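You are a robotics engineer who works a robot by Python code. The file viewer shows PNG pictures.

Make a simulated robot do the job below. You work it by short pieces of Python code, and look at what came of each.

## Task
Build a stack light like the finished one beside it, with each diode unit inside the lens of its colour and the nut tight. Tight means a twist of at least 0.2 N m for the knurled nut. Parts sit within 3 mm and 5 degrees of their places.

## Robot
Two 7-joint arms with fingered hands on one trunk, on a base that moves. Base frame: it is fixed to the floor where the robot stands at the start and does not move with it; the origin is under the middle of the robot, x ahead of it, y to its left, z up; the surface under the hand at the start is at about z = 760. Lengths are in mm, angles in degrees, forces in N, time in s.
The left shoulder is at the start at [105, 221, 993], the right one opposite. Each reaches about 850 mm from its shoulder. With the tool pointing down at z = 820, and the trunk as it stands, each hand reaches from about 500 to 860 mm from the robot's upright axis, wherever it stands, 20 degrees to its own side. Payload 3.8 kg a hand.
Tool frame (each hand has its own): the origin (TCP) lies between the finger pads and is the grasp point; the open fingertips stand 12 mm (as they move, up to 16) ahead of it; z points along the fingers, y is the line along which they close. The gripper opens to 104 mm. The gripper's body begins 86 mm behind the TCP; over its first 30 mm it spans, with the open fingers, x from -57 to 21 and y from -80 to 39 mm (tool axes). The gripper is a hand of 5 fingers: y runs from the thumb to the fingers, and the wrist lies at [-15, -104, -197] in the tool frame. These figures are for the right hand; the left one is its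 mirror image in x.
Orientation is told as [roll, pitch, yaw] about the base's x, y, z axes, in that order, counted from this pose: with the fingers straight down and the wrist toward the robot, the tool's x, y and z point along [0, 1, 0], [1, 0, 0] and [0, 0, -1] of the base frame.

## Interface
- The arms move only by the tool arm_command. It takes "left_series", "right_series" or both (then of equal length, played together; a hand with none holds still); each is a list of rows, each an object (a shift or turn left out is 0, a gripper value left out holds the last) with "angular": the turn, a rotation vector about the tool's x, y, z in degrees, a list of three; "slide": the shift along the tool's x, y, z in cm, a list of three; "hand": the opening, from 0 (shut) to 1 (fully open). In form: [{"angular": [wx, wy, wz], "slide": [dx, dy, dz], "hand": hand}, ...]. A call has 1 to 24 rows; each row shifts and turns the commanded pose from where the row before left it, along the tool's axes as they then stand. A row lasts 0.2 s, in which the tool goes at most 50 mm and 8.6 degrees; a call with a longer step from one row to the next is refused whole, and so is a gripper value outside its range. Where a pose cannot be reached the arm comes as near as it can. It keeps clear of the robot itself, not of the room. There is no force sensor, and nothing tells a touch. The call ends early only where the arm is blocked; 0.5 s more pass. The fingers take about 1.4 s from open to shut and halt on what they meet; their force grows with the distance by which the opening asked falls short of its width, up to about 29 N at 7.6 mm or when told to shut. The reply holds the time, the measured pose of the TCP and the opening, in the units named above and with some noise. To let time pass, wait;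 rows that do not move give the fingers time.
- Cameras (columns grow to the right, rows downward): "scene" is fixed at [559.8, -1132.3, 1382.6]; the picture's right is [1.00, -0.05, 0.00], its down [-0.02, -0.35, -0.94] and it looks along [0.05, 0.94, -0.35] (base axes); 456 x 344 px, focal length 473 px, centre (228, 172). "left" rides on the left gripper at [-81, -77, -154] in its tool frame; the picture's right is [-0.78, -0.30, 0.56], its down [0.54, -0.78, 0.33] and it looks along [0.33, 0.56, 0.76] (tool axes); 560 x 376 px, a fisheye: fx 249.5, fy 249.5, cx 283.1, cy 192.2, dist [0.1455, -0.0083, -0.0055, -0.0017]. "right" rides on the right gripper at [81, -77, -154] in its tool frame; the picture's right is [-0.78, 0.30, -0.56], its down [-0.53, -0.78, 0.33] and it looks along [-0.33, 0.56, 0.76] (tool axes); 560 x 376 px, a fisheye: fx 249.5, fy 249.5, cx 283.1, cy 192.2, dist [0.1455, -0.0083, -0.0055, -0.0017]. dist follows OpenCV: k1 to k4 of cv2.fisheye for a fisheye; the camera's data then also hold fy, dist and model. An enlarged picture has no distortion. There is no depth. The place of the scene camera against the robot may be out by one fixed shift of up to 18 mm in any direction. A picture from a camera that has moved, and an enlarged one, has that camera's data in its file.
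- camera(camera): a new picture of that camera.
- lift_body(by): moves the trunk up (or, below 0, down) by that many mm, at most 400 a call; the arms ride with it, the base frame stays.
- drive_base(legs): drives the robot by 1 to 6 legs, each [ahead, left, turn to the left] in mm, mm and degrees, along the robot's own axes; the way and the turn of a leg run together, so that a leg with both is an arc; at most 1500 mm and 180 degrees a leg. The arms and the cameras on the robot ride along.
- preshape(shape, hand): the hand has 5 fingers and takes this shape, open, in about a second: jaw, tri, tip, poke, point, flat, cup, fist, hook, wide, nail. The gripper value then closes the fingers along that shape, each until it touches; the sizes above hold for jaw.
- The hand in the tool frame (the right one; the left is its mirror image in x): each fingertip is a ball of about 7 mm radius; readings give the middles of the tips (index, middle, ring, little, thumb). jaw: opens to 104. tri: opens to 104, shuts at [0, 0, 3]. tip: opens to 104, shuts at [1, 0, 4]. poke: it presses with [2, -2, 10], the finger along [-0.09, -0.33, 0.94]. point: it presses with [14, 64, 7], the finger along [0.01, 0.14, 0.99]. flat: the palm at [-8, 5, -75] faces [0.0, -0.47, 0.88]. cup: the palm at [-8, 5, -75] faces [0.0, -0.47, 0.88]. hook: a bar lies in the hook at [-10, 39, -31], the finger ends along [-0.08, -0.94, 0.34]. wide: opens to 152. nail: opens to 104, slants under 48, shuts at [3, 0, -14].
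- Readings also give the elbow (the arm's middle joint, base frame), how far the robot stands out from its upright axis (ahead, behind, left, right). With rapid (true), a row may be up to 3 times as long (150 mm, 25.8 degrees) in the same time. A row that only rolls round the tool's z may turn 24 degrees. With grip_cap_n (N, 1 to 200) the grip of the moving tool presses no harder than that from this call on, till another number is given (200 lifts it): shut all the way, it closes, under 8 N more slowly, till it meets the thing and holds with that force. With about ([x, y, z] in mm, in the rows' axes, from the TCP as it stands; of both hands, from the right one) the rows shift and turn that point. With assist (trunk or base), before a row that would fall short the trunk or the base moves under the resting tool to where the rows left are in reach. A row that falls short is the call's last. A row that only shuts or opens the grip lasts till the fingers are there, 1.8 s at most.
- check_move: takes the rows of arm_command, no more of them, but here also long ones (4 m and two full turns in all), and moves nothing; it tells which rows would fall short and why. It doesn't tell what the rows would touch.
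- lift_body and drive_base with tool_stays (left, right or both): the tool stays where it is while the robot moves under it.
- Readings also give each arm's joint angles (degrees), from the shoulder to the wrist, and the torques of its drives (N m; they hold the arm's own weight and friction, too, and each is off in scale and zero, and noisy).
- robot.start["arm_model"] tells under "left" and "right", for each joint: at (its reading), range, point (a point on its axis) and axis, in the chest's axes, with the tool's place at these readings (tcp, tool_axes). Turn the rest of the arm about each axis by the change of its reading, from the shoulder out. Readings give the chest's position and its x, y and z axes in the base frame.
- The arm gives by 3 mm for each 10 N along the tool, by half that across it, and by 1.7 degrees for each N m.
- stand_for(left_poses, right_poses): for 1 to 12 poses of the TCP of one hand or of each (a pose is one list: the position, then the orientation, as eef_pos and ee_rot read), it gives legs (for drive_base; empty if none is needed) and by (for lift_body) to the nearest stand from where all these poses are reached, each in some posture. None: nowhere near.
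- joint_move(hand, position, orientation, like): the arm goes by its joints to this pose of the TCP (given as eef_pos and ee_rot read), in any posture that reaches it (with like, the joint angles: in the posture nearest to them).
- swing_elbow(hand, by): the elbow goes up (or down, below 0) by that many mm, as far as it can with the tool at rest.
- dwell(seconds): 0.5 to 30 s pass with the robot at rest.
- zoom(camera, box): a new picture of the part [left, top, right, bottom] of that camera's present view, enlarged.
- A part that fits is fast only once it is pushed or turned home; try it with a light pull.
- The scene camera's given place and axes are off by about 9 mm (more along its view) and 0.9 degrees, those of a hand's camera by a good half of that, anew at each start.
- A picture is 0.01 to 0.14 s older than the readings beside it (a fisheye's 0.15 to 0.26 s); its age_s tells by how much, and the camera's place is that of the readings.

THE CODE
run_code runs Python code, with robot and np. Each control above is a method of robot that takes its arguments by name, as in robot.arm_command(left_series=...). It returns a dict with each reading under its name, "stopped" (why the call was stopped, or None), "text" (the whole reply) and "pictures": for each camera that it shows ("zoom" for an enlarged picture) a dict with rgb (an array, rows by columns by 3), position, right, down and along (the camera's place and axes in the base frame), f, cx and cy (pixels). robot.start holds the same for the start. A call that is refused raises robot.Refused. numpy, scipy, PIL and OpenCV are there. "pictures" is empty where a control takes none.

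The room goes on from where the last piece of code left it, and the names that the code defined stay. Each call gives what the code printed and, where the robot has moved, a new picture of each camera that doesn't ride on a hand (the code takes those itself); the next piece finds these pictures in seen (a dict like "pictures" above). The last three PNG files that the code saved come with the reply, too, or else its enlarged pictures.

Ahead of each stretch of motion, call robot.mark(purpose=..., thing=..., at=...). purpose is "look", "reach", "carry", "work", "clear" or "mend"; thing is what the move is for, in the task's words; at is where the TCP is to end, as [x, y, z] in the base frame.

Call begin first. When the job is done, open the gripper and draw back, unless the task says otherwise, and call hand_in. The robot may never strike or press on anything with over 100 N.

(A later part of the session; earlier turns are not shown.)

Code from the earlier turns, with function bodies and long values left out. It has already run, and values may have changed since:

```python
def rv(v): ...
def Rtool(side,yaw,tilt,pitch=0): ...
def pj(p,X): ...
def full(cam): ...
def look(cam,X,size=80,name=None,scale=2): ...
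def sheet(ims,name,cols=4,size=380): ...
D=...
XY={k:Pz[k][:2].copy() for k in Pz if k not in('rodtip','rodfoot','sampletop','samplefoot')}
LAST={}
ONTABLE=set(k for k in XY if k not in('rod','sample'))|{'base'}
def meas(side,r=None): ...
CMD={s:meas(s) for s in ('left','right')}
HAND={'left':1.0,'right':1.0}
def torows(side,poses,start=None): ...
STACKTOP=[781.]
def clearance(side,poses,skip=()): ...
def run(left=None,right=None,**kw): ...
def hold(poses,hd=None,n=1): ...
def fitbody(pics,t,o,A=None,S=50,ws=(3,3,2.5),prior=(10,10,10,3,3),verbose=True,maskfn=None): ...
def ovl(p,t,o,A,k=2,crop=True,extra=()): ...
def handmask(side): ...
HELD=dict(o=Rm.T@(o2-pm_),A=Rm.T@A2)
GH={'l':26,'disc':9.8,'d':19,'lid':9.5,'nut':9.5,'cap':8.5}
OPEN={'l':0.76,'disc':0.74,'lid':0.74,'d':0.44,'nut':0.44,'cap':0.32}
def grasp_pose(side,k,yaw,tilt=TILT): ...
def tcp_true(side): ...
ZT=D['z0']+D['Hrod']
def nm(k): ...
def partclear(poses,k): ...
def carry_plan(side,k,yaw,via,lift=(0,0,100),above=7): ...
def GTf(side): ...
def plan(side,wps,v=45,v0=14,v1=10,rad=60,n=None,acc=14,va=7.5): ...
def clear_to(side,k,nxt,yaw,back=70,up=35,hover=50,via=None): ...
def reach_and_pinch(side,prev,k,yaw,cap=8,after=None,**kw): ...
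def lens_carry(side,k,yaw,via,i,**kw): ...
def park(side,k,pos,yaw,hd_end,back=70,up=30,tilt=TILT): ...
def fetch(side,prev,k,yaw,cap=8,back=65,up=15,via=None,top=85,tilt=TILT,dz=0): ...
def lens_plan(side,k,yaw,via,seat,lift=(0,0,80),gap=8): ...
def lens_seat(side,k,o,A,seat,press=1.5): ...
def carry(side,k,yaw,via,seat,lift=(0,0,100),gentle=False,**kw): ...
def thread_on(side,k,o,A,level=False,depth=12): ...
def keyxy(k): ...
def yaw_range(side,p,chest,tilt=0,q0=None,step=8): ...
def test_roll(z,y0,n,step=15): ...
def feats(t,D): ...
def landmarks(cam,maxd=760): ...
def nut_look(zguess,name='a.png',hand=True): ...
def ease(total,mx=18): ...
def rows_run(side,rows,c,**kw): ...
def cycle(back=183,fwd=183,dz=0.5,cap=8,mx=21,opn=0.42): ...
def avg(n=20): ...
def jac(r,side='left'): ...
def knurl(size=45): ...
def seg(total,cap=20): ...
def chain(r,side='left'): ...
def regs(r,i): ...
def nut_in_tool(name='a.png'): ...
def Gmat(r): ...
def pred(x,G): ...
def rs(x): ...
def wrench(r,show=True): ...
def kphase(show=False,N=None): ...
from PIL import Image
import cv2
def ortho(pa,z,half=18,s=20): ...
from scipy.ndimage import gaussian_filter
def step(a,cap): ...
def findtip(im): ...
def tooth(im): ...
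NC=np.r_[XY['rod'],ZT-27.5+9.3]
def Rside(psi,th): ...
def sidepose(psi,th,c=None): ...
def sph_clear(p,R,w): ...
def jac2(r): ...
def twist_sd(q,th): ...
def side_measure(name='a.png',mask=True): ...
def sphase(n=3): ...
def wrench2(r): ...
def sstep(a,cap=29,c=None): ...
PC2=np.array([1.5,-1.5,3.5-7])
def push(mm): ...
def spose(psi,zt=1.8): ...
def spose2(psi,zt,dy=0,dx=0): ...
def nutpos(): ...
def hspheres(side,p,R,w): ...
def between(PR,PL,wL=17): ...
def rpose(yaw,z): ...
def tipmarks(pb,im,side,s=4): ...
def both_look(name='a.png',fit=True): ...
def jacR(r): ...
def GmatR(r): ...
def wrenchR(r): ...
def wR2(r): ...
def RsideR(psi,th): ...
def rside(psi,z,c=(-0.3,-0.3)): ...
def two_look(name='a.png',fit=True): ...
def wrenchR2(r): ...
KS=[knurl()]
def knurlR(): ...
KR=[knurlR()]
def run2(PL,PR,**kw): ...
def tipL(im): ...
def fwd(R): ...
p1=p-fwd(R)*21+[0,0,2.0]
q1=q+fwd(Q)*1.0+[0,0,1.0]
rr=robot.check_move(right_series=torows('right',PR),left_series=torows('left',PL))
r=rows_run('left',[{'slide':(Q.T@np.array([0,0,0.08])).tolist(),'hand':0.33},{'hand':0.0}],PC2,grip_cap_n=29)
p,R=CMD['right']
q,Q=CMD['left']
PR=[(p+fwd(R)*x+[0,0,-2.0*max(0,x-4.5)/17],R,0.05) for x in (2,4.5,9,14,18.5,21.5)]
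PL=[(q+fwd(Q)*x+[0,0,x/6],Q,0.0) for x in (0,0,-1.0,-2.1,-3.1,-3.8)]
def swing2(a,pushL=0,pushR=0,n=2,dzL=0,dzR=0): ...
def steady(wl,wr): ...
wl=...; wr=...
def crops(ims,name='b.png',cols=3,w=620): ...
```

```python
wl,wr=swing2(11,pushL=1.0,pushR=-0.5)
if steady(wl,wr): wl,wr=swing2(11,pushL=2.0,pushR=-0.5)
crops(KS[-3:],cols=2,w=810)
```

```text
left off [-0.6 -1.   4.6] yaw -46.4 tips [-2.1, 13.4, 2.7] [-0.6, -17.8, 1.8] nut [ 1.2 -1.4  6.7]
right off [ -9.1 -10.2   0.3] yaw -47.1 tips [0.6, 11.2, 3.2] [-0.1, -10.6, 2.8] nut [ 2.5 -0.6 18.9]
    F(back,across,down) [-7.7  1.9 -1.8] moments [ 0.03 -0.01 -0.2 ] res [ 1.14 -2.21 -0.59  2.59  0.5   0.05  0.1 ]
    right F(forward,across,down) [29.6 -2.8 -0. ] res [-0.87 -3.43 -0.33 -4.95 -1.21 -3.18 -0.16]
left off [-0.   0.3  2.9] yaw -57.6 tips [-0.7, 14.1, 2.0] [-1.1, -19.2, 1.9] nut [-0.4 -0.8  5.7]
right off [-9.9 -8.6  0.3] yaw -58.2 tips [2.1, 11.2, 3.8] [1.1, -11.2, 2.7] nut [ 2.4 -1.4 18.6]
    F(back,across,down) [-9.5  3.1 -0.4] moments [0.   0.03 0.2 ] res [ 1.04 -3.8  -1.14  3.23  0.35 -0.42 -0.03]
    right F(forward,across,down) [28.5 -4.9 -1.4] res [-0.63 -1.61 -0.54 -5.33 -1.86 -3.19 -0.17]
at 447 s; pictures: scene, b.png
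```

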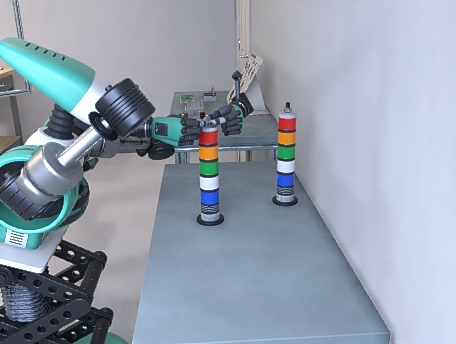

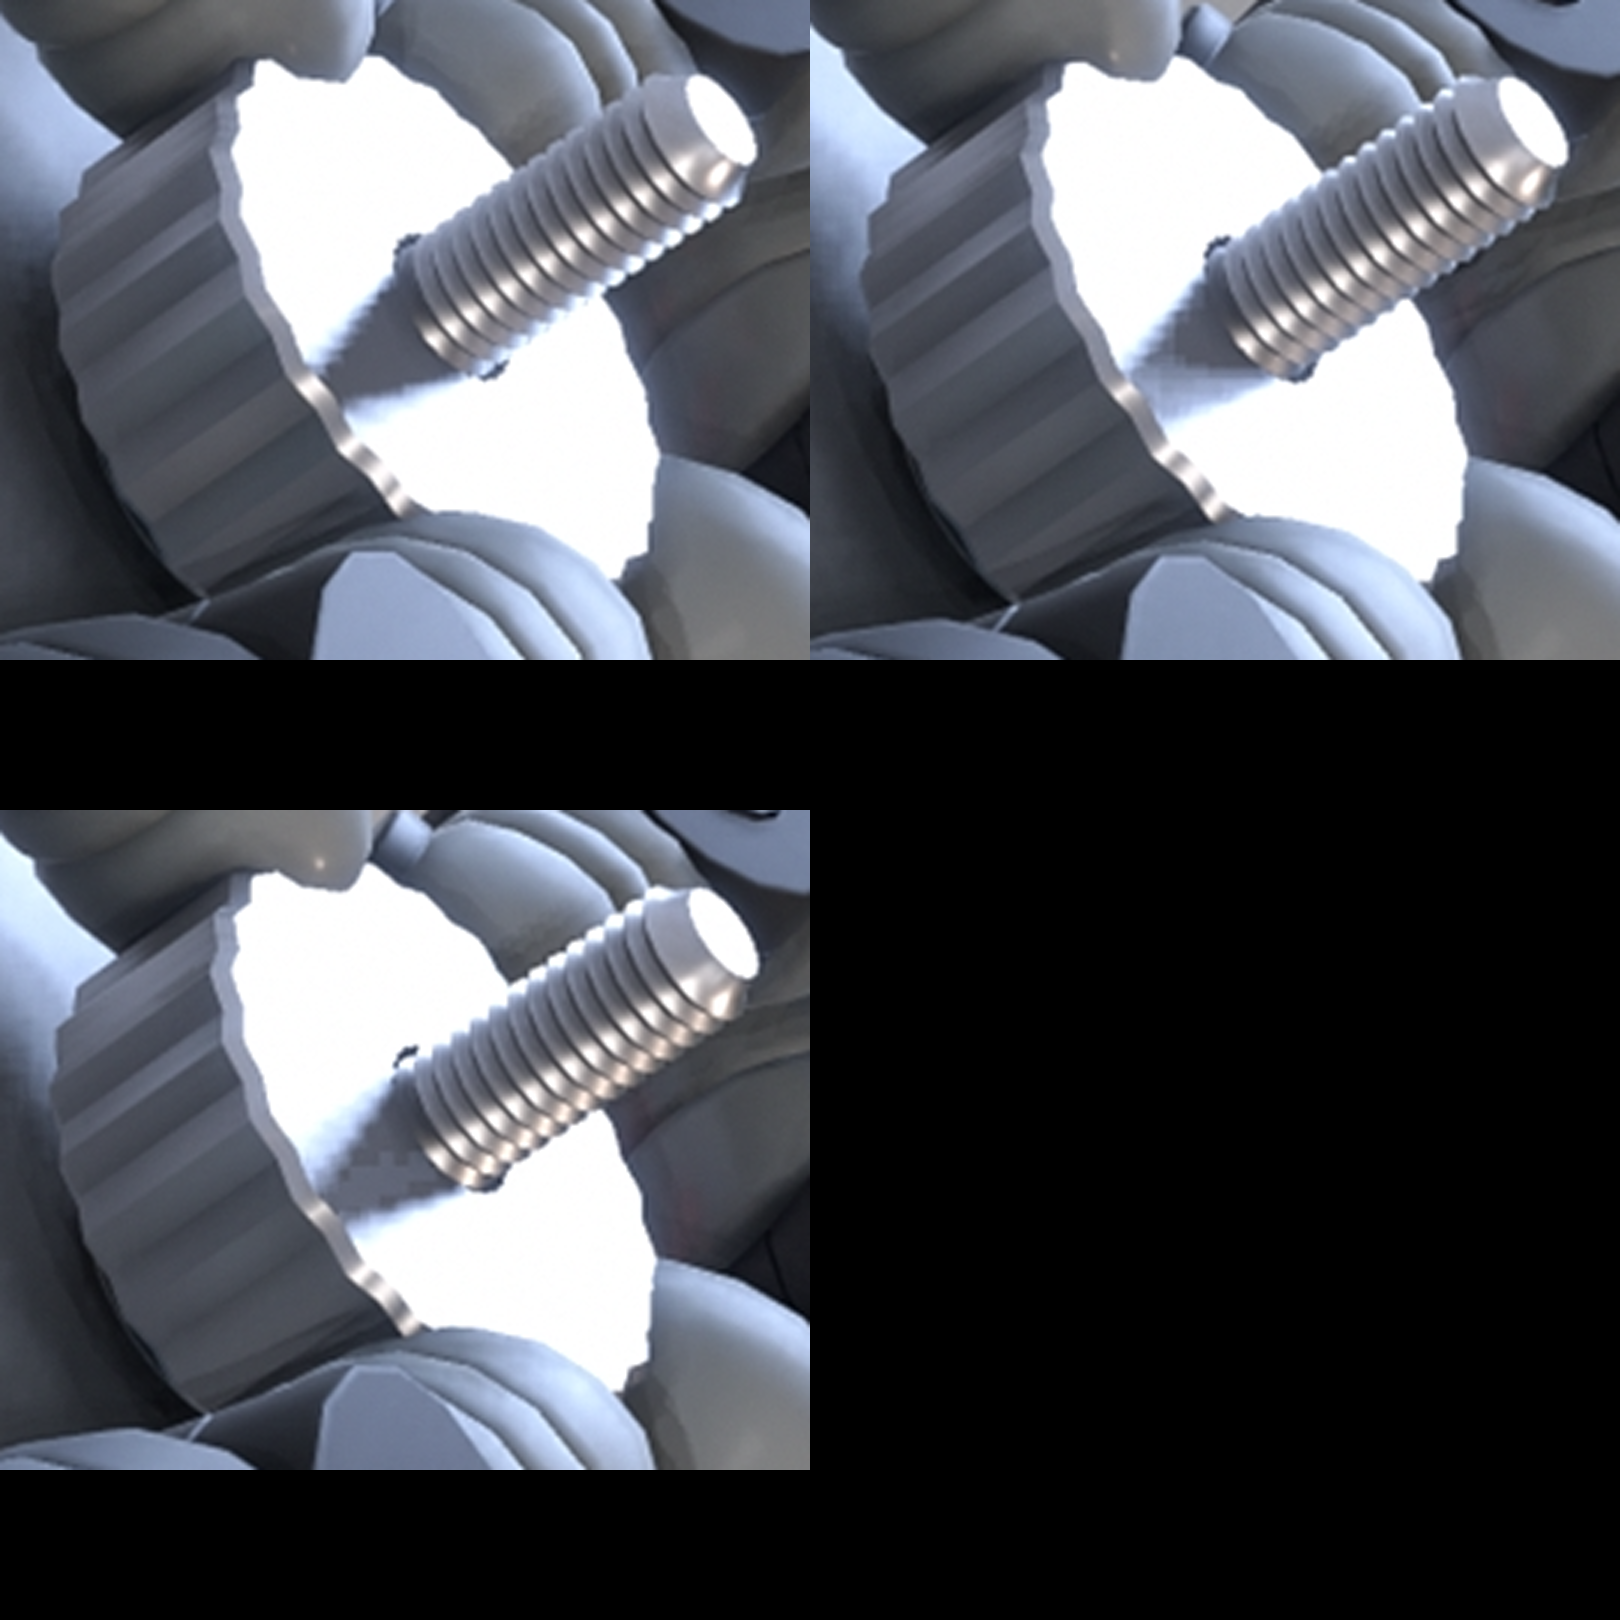

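```python
p,R=CMD['right']; q,Q=CMD['left']
p1=p-fwd(R)*26+[0,0,3.0]; q1=q+fwd(Q)*0.5+[0,0,2.0]
PL=[(q+(q1-q)*x,Q,h_) for x,h_ in ((0.3,0.12),(0.6,0.24),(0.9,0.35),(1,0.42))]; PR=[(p+(p1-p)*x,R,0.05) for x in (0.15,0.42,0.72,1)]
keep=dict(CMD),dict(HAND)
CMD['left']=(q1,Q); HAND['left']=0.42; CMD['right']=(p1,R)
for YC in (10,25):
    g,Rg=grasp_pose('left','cap',YC)
    PL2=plan('left',[(q1-fwd(Q)*45+[0,0,10],None,None),(g+[10,-130,190],None,None),(g+[0,0,85],Rg,OPEN['cap']),(g+[0,0,45],None,None)],rad=[40,90,30],v0=18,v1=8)
    print(YC,len(PL2)); clearance('left',PL2)
    CMD['left']=keep[0]['left']; HAND['left']=0.0
    print(robot.check_move(left_series=torows('left',(PL+PL2)[1::2]))['text'][:200]); CMD['left']=(q1,Q); HAND['left']=0.42
PR2=plan('right',[(p1-fwd(R)*30+[0,-10,4],None,None),((550,0,1010),None,None),((590,-120,880),Rtool('right',0,28),0.6)],rad=[30,90],v0=20)
print(len(PR2)); clearance('right',PR2)
CMD.update(keep[0]); HAND.update(keep[1])
print(robot.check_move(right_series=torows('right',PR+PR2))['text'][:200]); print(g,XY['cap'],GH['cap'],OPEN['cap'])
```

```text
10 16
left 16 rows; joint margin 15 ; near: {'rod': (22, 0), 'stack': (4, 0), 'cap': (32, 15)} q [ 59.  96. -47.  73. 134. -54. -16.]
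every row is in reach
left fingertips at the last pose, as now bent (base frame): [[608.0, 669.0, 817.0], [585.0, 702.0, 866.0], [581.0, 720.0, 864.0], [577.0, 732.0, 862.0], [575.0, 664.0, 817.0]]
25 17
left 17 rows; joint margin 19 ; near: {'rod': (21, 0), 'stack': (4, 0), 'cap': (32, 16)} q [ 64. 104. -57.  86. 127. -39.   4.]
every row is in reach
left fingertips at the last pose, as now bent (base frame): [[606.0, 673.0, 828.0], [575.0, 699.0, 877.0], [567.0, 715.0, 875.0], [560.0, 726.0, 873.0], [576.0, 659.0, 828.0]]
13
right 13 rows; joint margin 0 ; near: {'ik': (-134, 5), 'rod': (38, 0), 'stack': (16, 0)} q [  66.   83.  -35.  127.  -95.   58. -128.]
right hand would fall short: row 6, 7, 9, 10, 11, 12, 13, 14, 15, 16, 17 (row 6: the arm would meet the robot's body; short by 11.0 mm and 2.0 degrees; another posture of the arm reaches the last pose
[595.66 669.81 771.23] [595.22 667.2 ] 8.5 0.32
at 447 s; pictures: scene
```

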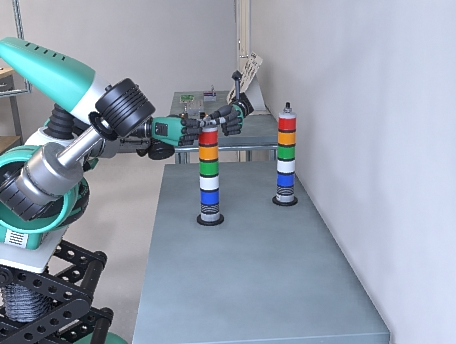

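```python
CMD['right']=(p1,R)
PR2=plan('right',[(p1+[0,-48,6],RsideR(-44,80),None),((575,20,1030),RsideR(-15,55),None),((590,-120,880),Rtool('right',0,28),0.5)],rad=[30,90],v0=16)
print(len(PR2)); wv=clearance('right',PR2); CMD.update(keep[0])
rr=robot.check_move(right_series=torows('right',PR+PR2)); print(rr['text'][:200])
YC=10; g,Rg=grasp_pose('left','cap',YC); CMD['left']=(q1,Q); HAND['left']=0.42
PL2=plan('left',[(q1-fwd(Q)*45+[0,0,10],None,None),(g+[10,-130,190],None,None),(g+[0,0,85],Rg,OPEN['cap']),(g+[0,0,45],None,None)],rad=[40,90,30],v0=18,v1=8)
CMD.update(keep[0]); HAND.update(keep[1])
print(len(PL+PL2),min(b[0] for b in between(PR2,PL2,44)))
if rr['text'].startswith('every row') and min(v[0] for v in wv.values())>3:
    robot.mark(purpose='clear',thing='knurled nut',at=q1.round(1).tolist())
    wl,wr=run2(PL,PR)
    robot.mark(purpose='reach',thing='cap',at=g.round(1).tolist())
    r=run(left=hold(hold(PL2)),right=PR2)
    print('stripe',sphase()[:2]); o2,A2=nut_look(ZT-27.6,hand=False)
    pa=look('left',np.r_[XY['cap'],D['z0']+8],70); Image.fromarray(pa['rgb']).save('b.png')
```

```text
14
right 14 rows; joint margin 0 ; near: {'rod': (28, 0), 'stack': (9, 0)} q [ 118.   86.  -89.  127.  -92.   53. -127.]
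right hand would fall short: row 8, 9, 10, 11, 12, 13, 14, 15, 16, 17 (row 8: joint 4 at its end (1 is at the shoulder); short by 12.0 mm and 4.0 degrees; another posture of the arm reaches the last p
20 39
at 447 s; pictures: scene
```

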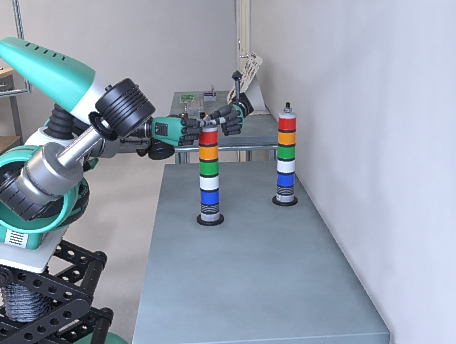

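```python
ok=False
for w1,w2,w3 in [(((18,-42,12),-42,70),((640,50,1040),-15,42),(640,-110,910)),(((25,-42,16),-42,62),((660,60,1050),-20,35),(660,-100,920))]:
    CMD['right']=(p1,R)
    PR2=plan('right',[(p1+w1[0],RsideR(w1[1],w1[2]),None),(w2[0],RsideR(w2[1],w2[2]),None),(w3,Rtool('right',0,28),0.5)],rad=[30,90],v0=14)
    wv=clearance('right',PR2); CMD.update(keep[0])
    rr=robot.check_move(right_series=torows('right',PR+PR2)); print(len(PR2),rr['text'][:200],min(b[0] for b in between(PR2,PL2,44)))
    if rr['text'].startswith('every row') and min(v[0] for v in wv.values())>3: ok=True; break
if ok:
    robot.mark(purpose='clear',thing='knurled nut',at=q1.round(1).tolist())
    wl,wr=run2(PL,PR)
    robot.mark(purpose='reach',thing='cap',at=g.round(1).tolist())
    r=run(left=hold(hold(PL2)),right=PR2)
    print('stripe',sphase()[:2]); o2,A2=nut_look(ZT-27.6,hand=False)
    pa=look('left',np.r_[XY['cap'],D['z0']+8],70); Image.fromarray(pa['rgb']).save('b.png')
```

```text
right 15 rows; joint margin 10 ; near: {'rod': (22, 0), 'stack': (7, 0)} q [ 118.   76.  -85.  115.  -90.   56. -128.]
15 every row is in reach
right fingertips at the last pose, as now bent (base frame): [[650.0, -107.0, 907.0], [636.0, -140.0, 948.0], [632.0, -159.0, 948.0], [631.0, -172.0, 947.0], [628.0, -108.0, 908. 33
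left off [-0.1  0.   0.6] yaw -58.0 tips [0.0, 31.1, 3.2] [-1.3, -31.1, 3.5] nut [-0.6 -0.9  5. ]
right off [-1.7  1.1  0.8] yaw -58.0 tips [0.8, 7.2, 3.8] [0.8, -10.0, 3.5] nut [ 0.3  2.6 32.9]
    F(back,across,down) [-0.   0.   0.7] moments [ 0.   -0.04 -0.05] res [-0.82  0.38 -0.34 -0.01 -0.1   0.01  0.01]
    right F(forward,across,down) [ 0.8 -0.4 -0.2] res [ 0.42 -0.15  0.06 -0.28  0.02 -0.09 -0.05]
t=451.9 left at [592.  668.8 818.2] off [-4.32 -0.81  1.97] rot [-0.18 -0.13 -0.  ] open 33.6 tips [-0.3, 23.0, 3.6] [-0.3, -24.1, 3.0]
t=451.9 right at [ 638.6 -110.3  909.9] off [-1.4 -0.3 -0.1] rot [-0.2  0.3 -0.1] open 51.2 tips [0.6, 33.3, 4.2] [0.3, -34.4, 3.7]
stripe (-7.3, 4.6)
nut foot vs tip [ -0.07  -0.   -27.41] lean [-0.3  -0.01]
at 452 s; pictures: scene, a.png, b.png
```

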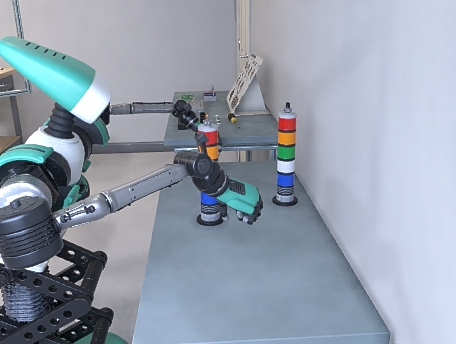

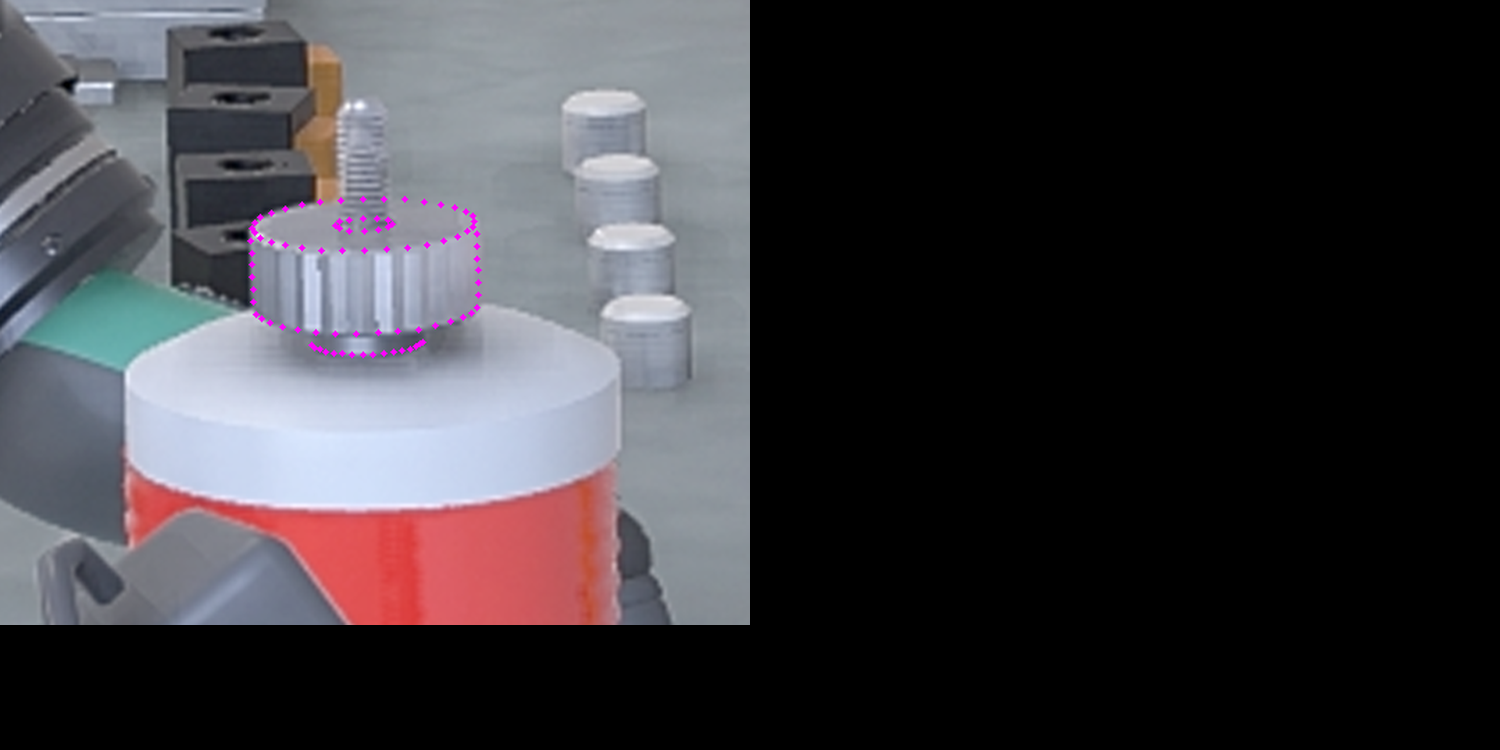

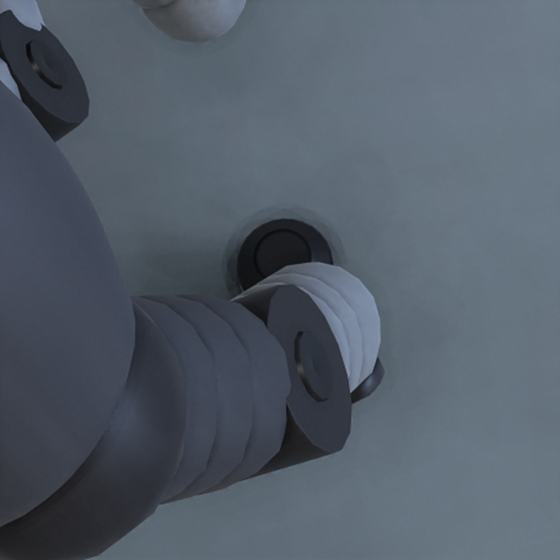

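```python
pa=look('left',np.r_[XY['cap'],D['z0']+8],55)
o,A=fitbody([pa],'cap',np.r_[XY['cap'],D['z0']],maskfn=handmask('left'),S=30,prior=(10,10,.3,.2,.2),verbose=False); print('seen at',o[:2]-XY['cap'],o[2]-D['z0'])
tt,Rr=tcp_true('left'); print('tcp',tt,'cmd',CMD['left'][0],'grip point in the tool',Rr.T@(o+[0,0,8.5]-tt), 'world diff',o+[0,0,8.5]-(tt+Rr@GTf('left')))
print([v[1] for v in landmarks('left',700)])
a=pa['rgb']; Image.fromarray(ovl(pa,'cap',o,A,crop=False)).save('a.png'); Image.fromarray(cv2.resize(full('left')['rgb'],None,fx=2,fy=2)).save('b.png')
```

```text
seen at [-0.26 -1.22] 0.03577829177947933
tcp [593.17 668.86 819.14] cmd [596.32 669.61 816.23] grip point in the tool [21.29  1.18 46.35] world diff [  2.88  -0.46 -47.88]
['cap']
at 452 s; pictures: a.png, b.png
```

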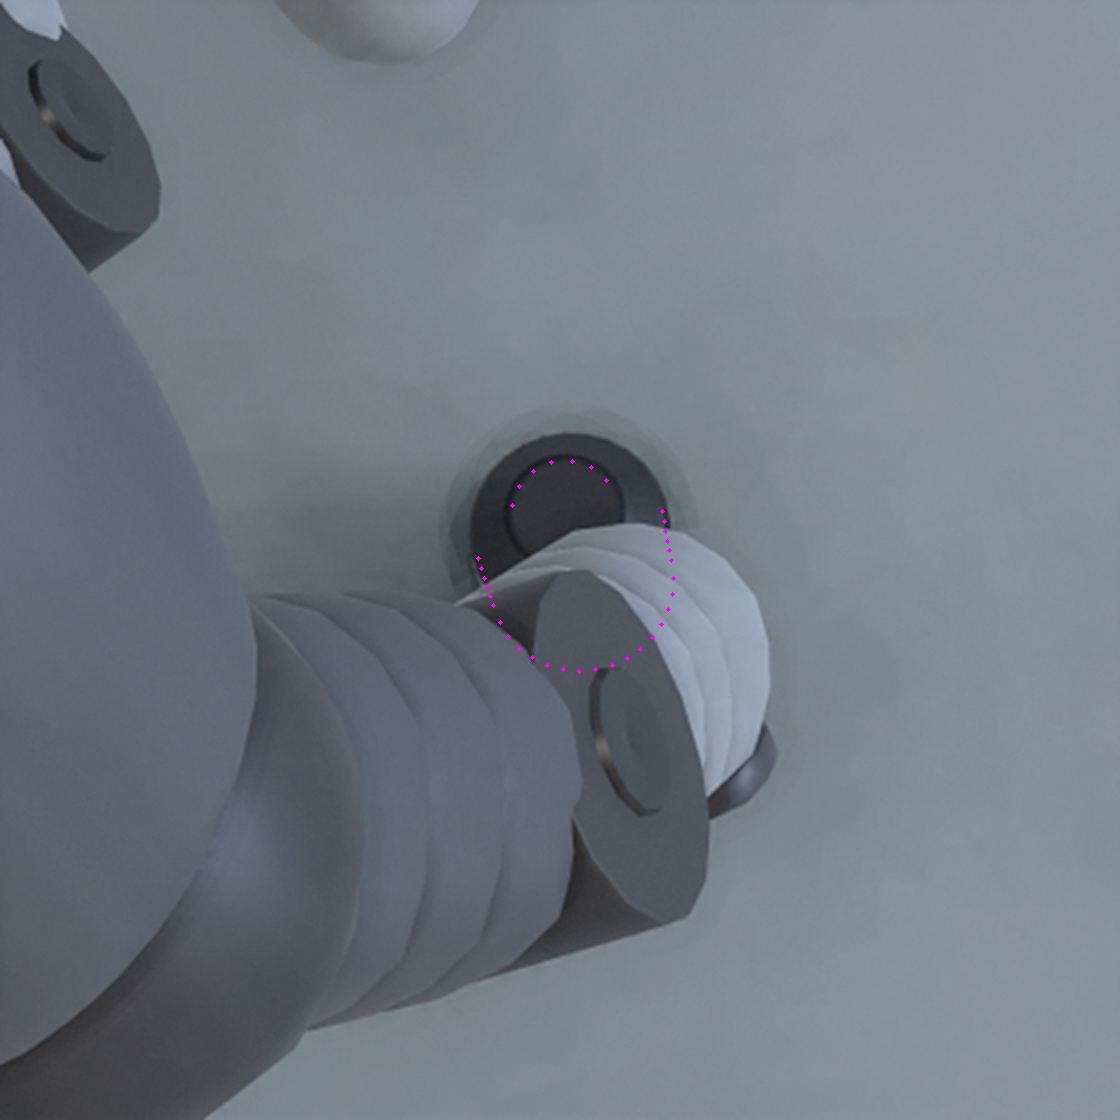

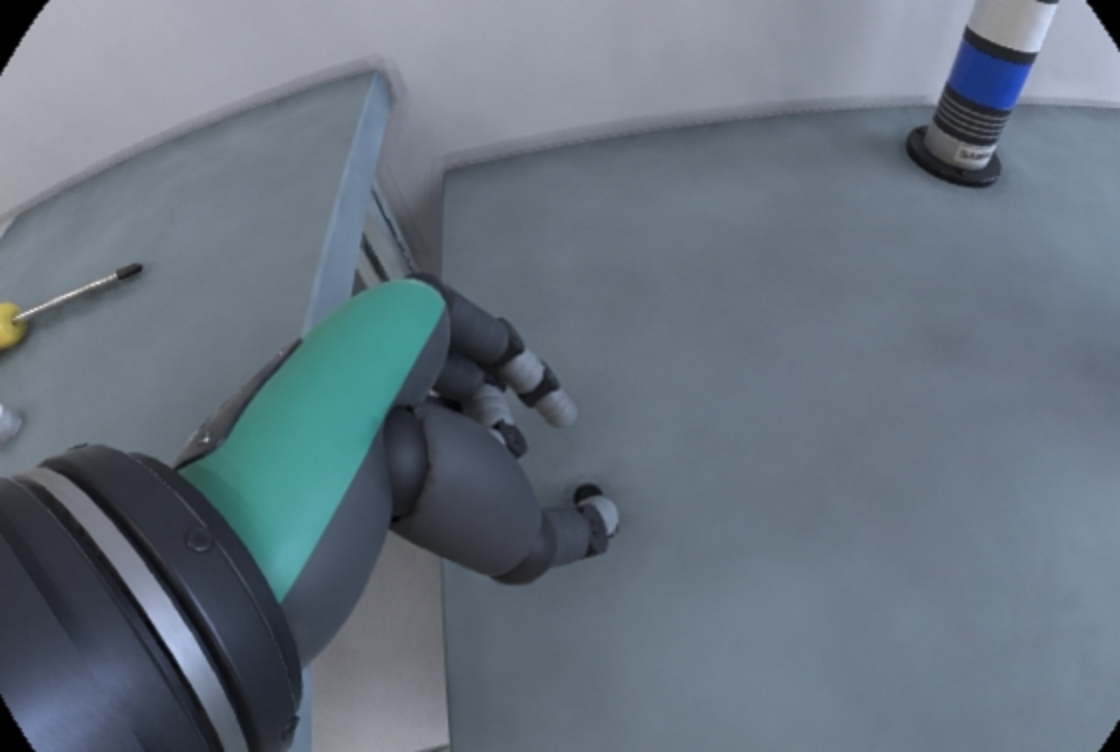

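```python
import inspect
pa=look('left',np.r_[XY['cap'],D['z0']+20],120); pb=look('scene',np.r_[823.1,315.2,1070],80); pc=look('scene',np.r_[XY['rod'],1070],80)
sheet([pa['rgb'],pb['rgb'],pc['rgb']],'a.png',3,520)
```

```text
at 452 s; pictures: a.png
```

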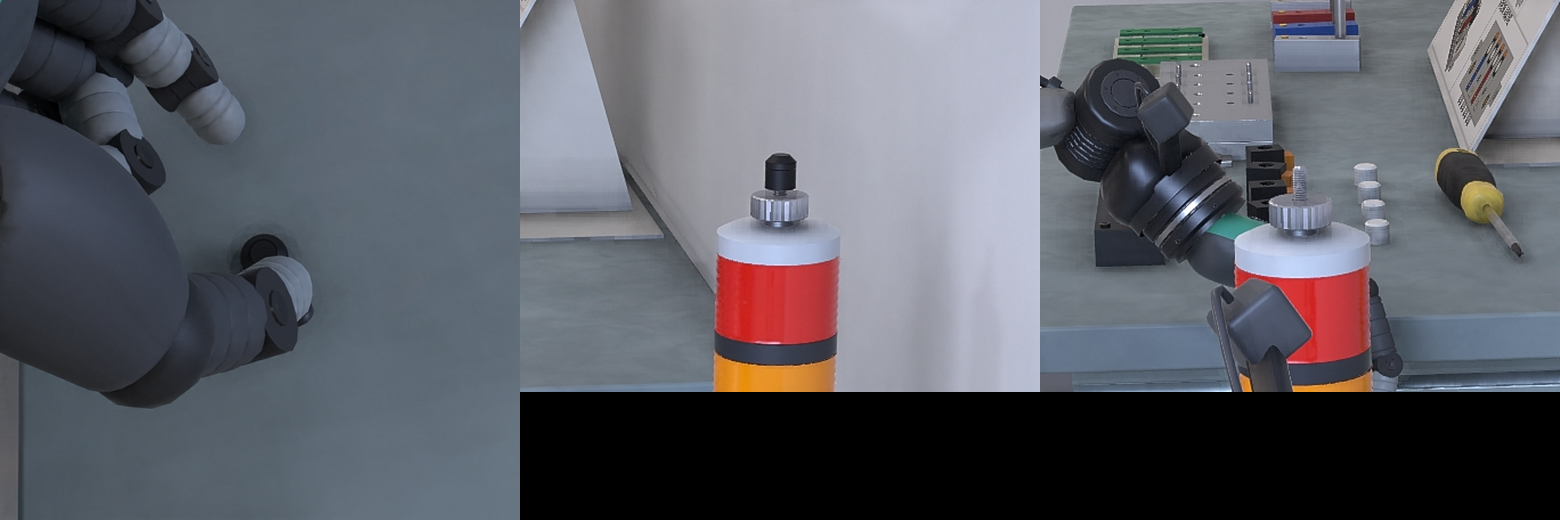

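```python
p,R=CMD['left']; g=p+np.array([3.2,-0.5,-47.9+1.8])
poses=plan('left',[(g+[0,0,26],None,None),(g,None,None)],v=18,v0=10,v1=5,acc=7,rad=12); w=clearance('left',poses,skip=('cap','table'))
robot.mark(purpose='reach',thing='cap',at=g.round(1).tolist())
r=run(left=hold(poses),grip_cap_n=8)
print(r['left_fingertips'])
pa=look('left',np.r_[XY['cap'],D['z0']+10],55)
o,A=fitbody([pa],'cap',np.r_[XY['cap'],D['z0']],maskfn=handmask('left'),S=25,prior=(10,10,.3,.2,.2))
tt,Rr=tcp_true('left'); print('true tcp',tt,'grip point in tool',Rr.T@(o+[0,0,8.5]-tt),'GTf',GTf('left'))
tp=np.array(r['left_fingertips']); print('tips world',(tt+tp@Rr.T)[[0,4]], 'table',D['z0'])
pb=look('scene',np.r_[XY['cap'],D['z0']+10],90)
sheet([ovl(pa,'cap',o,A,crop=False),pa['rgb'],pb['rgb']],'a.png',3,520); wrench(r)
```

```text
left 5 rows; joint margin 28 ; near: {} q [ 70.  94. -63.  72. 136. -50. -20.]
t=453.1 left at [596.5 668.2 772. ] off [-3.02 -0.91  1.87] rot [-0.26 -0.25 -0.1 ] open 33.6 tips [-0.3, 23.0, 3.6] [-0.3, -24.1, 3.0]
[[-0.3, 23.0, 3.6], [9.8, -4.7, -47.7], [25.9, -7.2, -54.4], [35.6, -7.7, -60.6], [-0.3, -24.1, 3.0]]
fit ['left'] foot [594.37 665.26 759.83] lean [ 0.08 -0.01] sd [0.12 0.04 0.29 0.18 0.2 ] med 0.81 n 32
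true tcp [597.64 666.68 772.58] grip point in tool [ 1.28 -3.48  4.12] GTf [-0.5 -1.5  3.7]
tips world [[620.65 668.69 769.63]
 [574.2  660.87 769.99]] table 759.6941725797878
t=453.1 yaw     9.9 F [0.7 0.4 1.8] twist -0.07 +- 0.06  res [-1.29 -1.12 -0.48 -0.11 -0.21 -0.08  0.02]
at 453 s; pictures: scene, a.png
```

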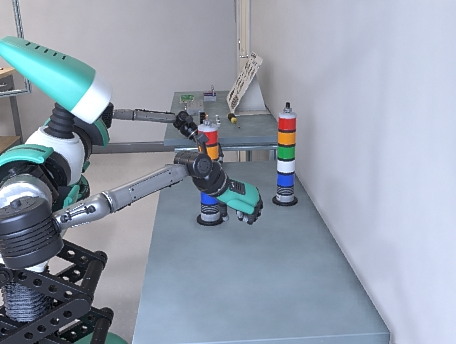

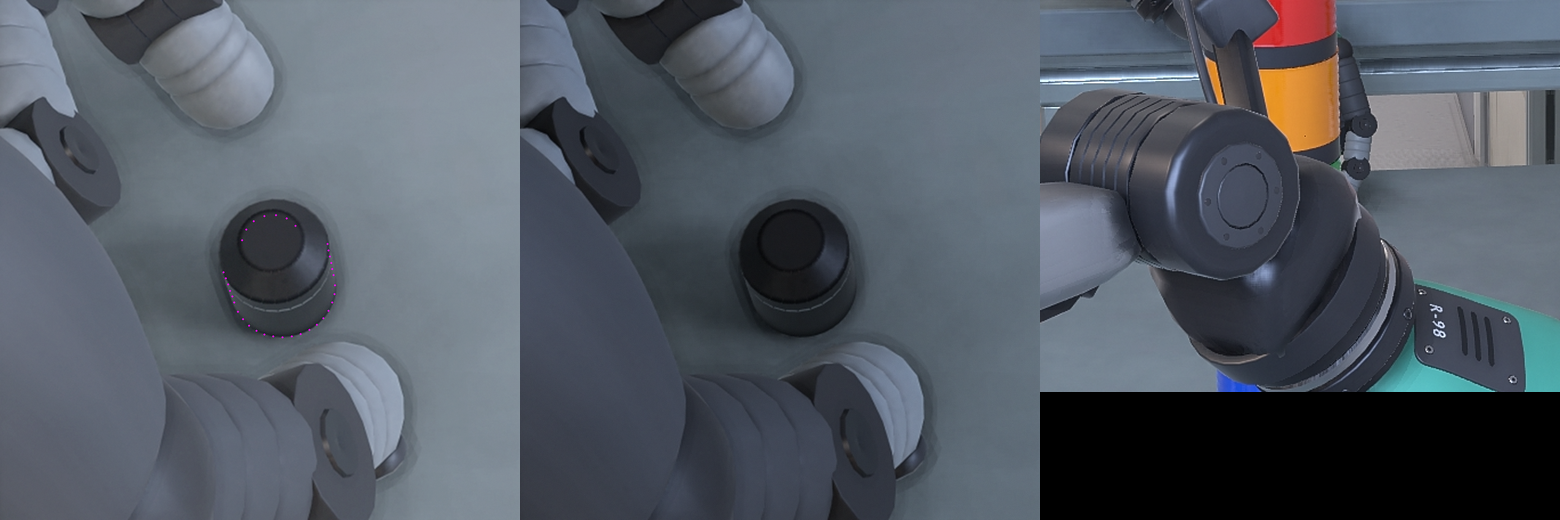

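```python
p,R=CMD['left']; g=p+np.array([-1.7,0.8,-1.3])
robot.mark(purpose='reach',thing='cap',at=g.round(1).tolist())
r=run(left=[(g,R,0.32),(g,R,0.0),(g,R,0.0)],grip_cap_n=6); ONTABLE.discard('cap')
print(r['left_fingertips'])
pa=look('left',np.r_[XY['cap'],D['z0']+10],55)
o,A=fitbody([pa],'cap',np.r_[XY['cap'],D['z0']],maskfn=handmask('left'),S=25,prior=(10,10,.3,.2,.2))
tt,Rr=tcp_true('left'); print('true tcp',tt,'grip point in tool',Rr.T@(o+[0,0,8.5]-tt),'GTf',GTf('left'))
tp=np.array(r['left_fingertips']); print('tips world',(tt+tp@Rr.T)[[0,4]], 'table',D['z0'])
sheet([ovl(pa,'cap',o,A,crop=False),np.clip(pa['rgb'].astype(float)*2,0,255).astype(np.uint8)],'a.png',2,750); wrench(r)
```

```text
t=454.4 left at [593.8 670.3 773.7] off [-4.02  0.39  4.87] rot [-0.26 -0.25 -0.  ] open 12.0 tips [0.0, 14.3, 4.1] [-0.6, -14.6, 3.5]
time_s: 454.4
left_eef_pos: [593.8, 670.3, 773.7]
left_ee_rot: [-28.3, -0.2, 10.0]
left_opening: 12.0
left_shape: tip
left_fingertips: [[0.0, 14.3, 4.1], [9.8, -4.7, -47.7], [25.9, -7.2, -54.4], [35.6, -7.7, -60.6], [-0.6, -14.6, 3.5]]
left_joint angles: [67.1, 95.0, -61.5, 73.2, 137.6, -49.3, -21.0]
left_joint torques: [5.89, 8.95, 6.36, -0.36, 0.12, 0.49, 0.05]
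left_elbow: [184.6, 611.8, 1004.0]
right_eef_pos: [638.5, -110.3, 909.7]
right_ee_rot: [27.8, 0.3, -0.1]
right_opening: 51.2
right_shape: tip
right_fingertips: [[0.6, 33.3, 4.2], [-7.7, -3.2, -46.5], [-25.2, -6.7, -55.7], [-36.8, -8.3, -61.8], [0.3, -34.4, 3.7]]
right_joint angles: [136.0, 75.6, -104.8, 115.5, -86.4, 52.7, -128.8]
right_joint torques: [10.79, -4.16, 8.38, -1.37, -0.21, -0.9, -0.02]
right_elbow: [262.9, -399.7, 1030.9]
left joints allow a turn about the tool's z of: [50.0, -140.0]
trunk travel left (down, up): [-94.0, 363.0]
robot x, y, heading: [68.5, 97.8, -0.0]
stands out: [624.0, 379.0, 719.0, 566.0]
chest position: [137.3, 95.6, 1007.6]
chest axes: [[0.9429, -0.0011, -0.3332], [0.0012, 1.0, 0.0003], [0.3332, -0.0007, 0.9429]]
Traceback (most recent call last):
  File "code177", line 3, in <module>
    r=run(left=[(g,R,0.32),(g,R,0.0),(g,R,0.0)],grip_cap_n=6); ONTABLE.discard('cap')
  File "code16", line 72, in run
    if r.get('stopped') or any(np.linalg.norm(meas(s)[0]-CMD[s][0])>6 for s in L): print(r['text']); raise RuntimeError('move fell short')
                                                                                                     ^^^^^^^^^^^^^^^^^^^^^^^^^^^^^^^^^^^^^
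RuntimeError: move fell short
at 454 s; pictures: scene
```

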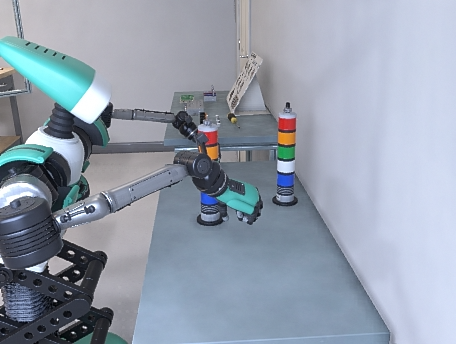

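```python
ONTABLE.discard('cap'); r=LAST
pa=look('left',np.r_[XY['cap'],D['z0']+10],55)
o,A=fitbody([pa],'cap',np.r_[XY['cap'],D['z0']],maskfn=handmask('left'),S=25,prior=(10,10,.3,.2,.2))
tt,Rr=tcp_true('left'); print('true tcp',tt,'grip point in tool',Rr.T@(o+[0,0,8.5]-tt),'GTf',GTf('left'))
tp=np.array(r['left_fingertips']); print('tips world',(tt+tp@Rr.T)[[0,4]], 'table',D['z0'])
sheet([ovl(pa,'cap',o,A,crop=False),np.clip(pa['rgb'].astype(float)*2,0,255).astype(np.uint8)],'a.png',2,750); wrench(r)
for i in range(4):
    rr=robot.camera(camera='left'); print(rr.get('left_eef_pos'), np.round(rr['pictures']['left']['position'],1))
```

```text
fit ['left'] foot [596.   666.89 759.77] lean [ 0.01 -0.04] sd [0.15 0.04 0.29 0.18 0.2 ] med 0.69 n 20
true tcp [594.52 669.71 773.68] grip point in tool [-0.11  0.95  6.2 ] GTf [-0.5 -1.5  3.7]
tips world [[608.95 670.28 770.12]
 [580.53 665.02 770.83]] table 759.6941725797878
t=454.4 yaw    10.0 F [1.6 1.  3.4] twist -0.06 +- 0.06  res [-1.65 -1.52 -1.09  0.14 -0.52 -0.04 -0.06]
None [517.8 657.9 947.4]
None [517.8 657.9 947.4]
None [517.8 657.9 947.4]
None [517.8 657.9 947.4]
at 454 s; pictures: a.png
```

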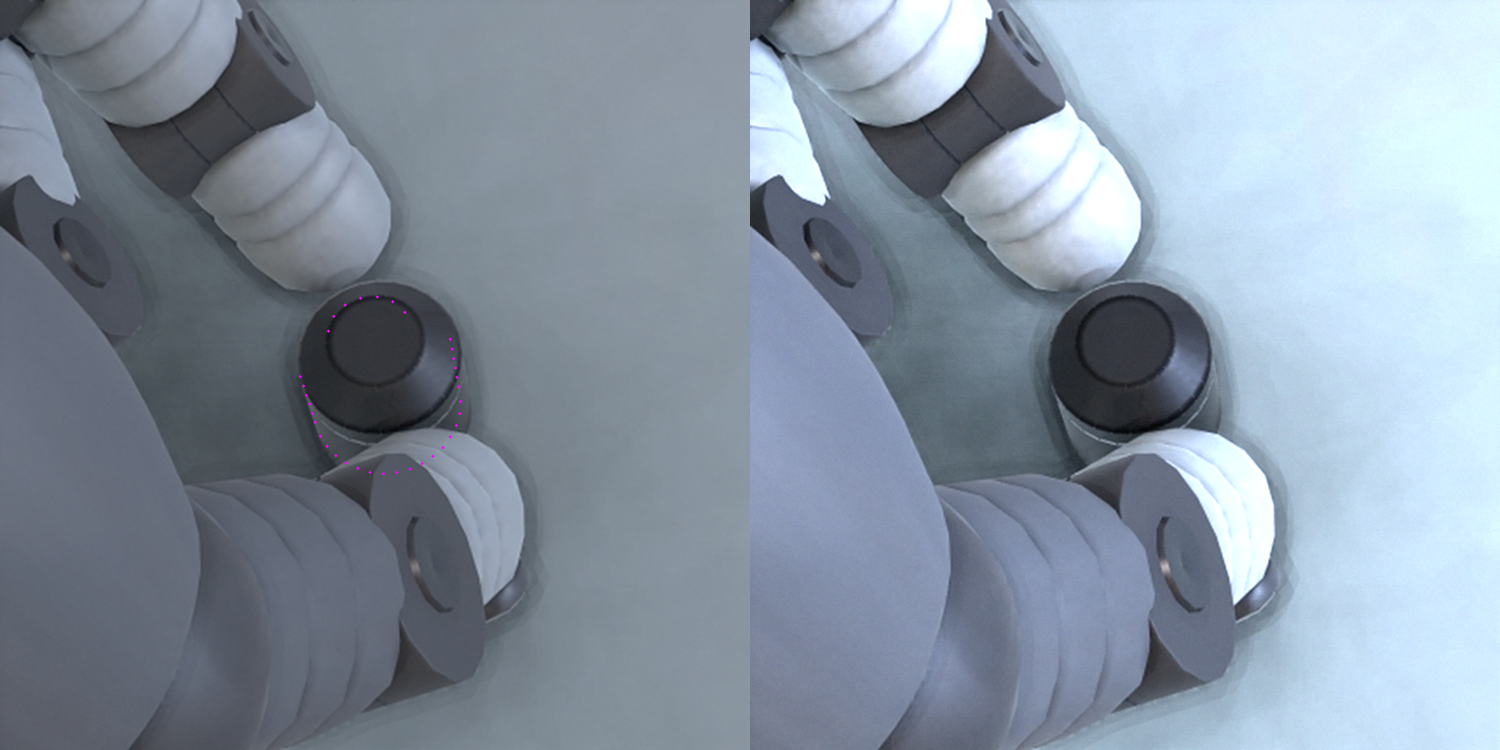

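```python
pb=look('scene',np.r_[823.1,315.2,1075],40); pc=look('scene',np.r_[XY['rod'],1072],40)
def crop(p,X,hs=70,k=5):
    uv=pj(p,X)[0]; u,v=int(uv[0]),int(uv[1]); im=Image.fromarray(p['rgb']).crop((u-hs,v-hs,u+hs,v+hs)).resize((2*hs*k,2*hs*k),Image.BICUBIC); return np.array(im)
print(pb['rgb'].shape,pb['f'])
a=crop(pb,np.r_[823.1,315.2,1072],55,7); b=crop(pc,np.r_[XY['rod'],1072],55,7)
g_=lambda a:(255*(a/255.)**0.6).astype(np.uint8)
sheet([g_(a),g_(b)],'a.png',2,770)
```

```text
(344, 456, 3) 2832.1
at 454 s; pictures: a.png
```

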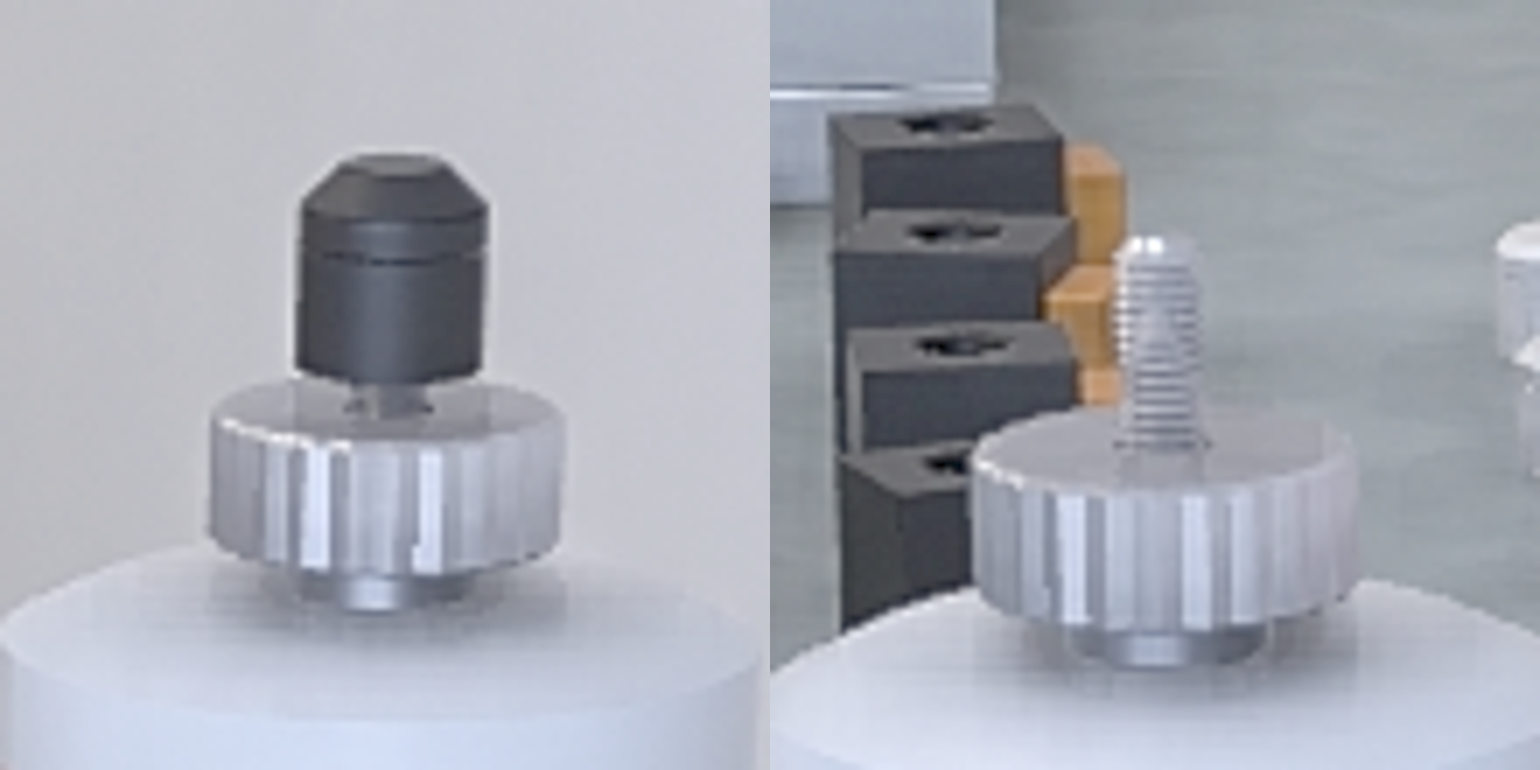

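```python
_f5=feats if '_f5' not in globals() else _f5
D.update(Hc=14.8,Hc1=11.7,Rct=3.6,Rc=6.55)
def feats(t,D):
    if t=='cap': return [('c',D['Rct'],D['Hc']),('c',D['Rc'],D['Hc1']),('s',D['Rc'],1,D['Hc1']-1),('n',D['Rc'],0)]
    return _f5(t,D)
pa=look('left',np.r_[XY['cap'],D['z0']+10],55)
o,A=fitbody([pa],'cap',np.r_[XY['cap'],D['z0']],maskfn=handmask('left'),S=25,prior=(10,10,.3,.2,.2))
o2,A2=fitbody([pa],'cap',o,maskfn=handmask('left'),S=3,prior=(10,10,10,3,3))
tt,Rr=tcp_true('left'); print('true tcp',tt,'grip point in tool',Rr.T@(o+[0,0,8.5]-tt),Rr.T@(o2+[0,0,8.5]-tt),'GTf',GTf('left'))
sheet([ovl(pa,'cap',o,A,crop=False),ovl(pa,'cap',o2,A2,crop=False)],'a.png',2,750)
HELD.update(o=np.array([-0.4,-0.5,3.8])+Rr.T@np.array([0,0,-9.3]),A=Rr.T@np.eye(3),k='cap',side='left'); print(HELD)
STACKTOP[0]=ZT-27.5
for yaw,via,lift in [(0,(0,90,25),(0,0,110)),(-10,(0,90,25),(0,0,110)),(10,(0,90,25),(0,0,110))]:
    poses=carry_plan('left','cap',yaw,via=via,lift=lift); w=clearance('left',poses); print(yaw,len(poses),partclear(poses,'cap'))
```

```text
fit ['left'] foot [595.17 666.45 760.21] lean [-0.17  0.04] sd [0.13 0.04 0.27 0.17 0.19] med 0.91 n 72
fit ['left'] foot [590.84 666.13 769.16] lean [ 0.13 -0.05] sd [0.27 0.06 0.46 0.27 0.48] med 0.49 n 77
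true tcp [594.52 669.71 773.68] grip point in tool [-0.57  0.06  5.94] [-4.44 -4.23 -2.15] GTf [-0.5 -1.5  3.7]
{'o': array([ 4.01, -0.53, 11.99]), 'A': array([[-0.15,  0.87, -0.47],
       [ 0.98,  0.17,  0.  ],
       [ 0.09, -0.47, -0.88]]), 'k': 'cap', 'side': 'left'}
left 19 rows; joint margin 18 ; near: {'table': (13, 0), 'rod': (13, 16), 'stack': (36, 18)} q [118.  50. -50. 110.  89. -93.  72.]
part near {'rod': 7.0}
0 19 {'rod': 7.0}
left 19 rows; joint margin 20 ; near: {'table': (13, 0), 'rod': (13, 16), 'stack': (36, 18)} q [117.  50. -49. 107.  95. -90.  60.]
part near {'rod': 7.0}
-10 19 {'rod': 7.0}
left 19 rows; joint margin 13 ; near: {'table': (13, 0), 'rod': (13, 16), 'stack': (36, 18)} q [121.  49. -52. 113.  85. -97.  83.]
part near {'rod': 7.0}
10 19 {'rod': 7.0}
at 454 s; pictures: a.png
```

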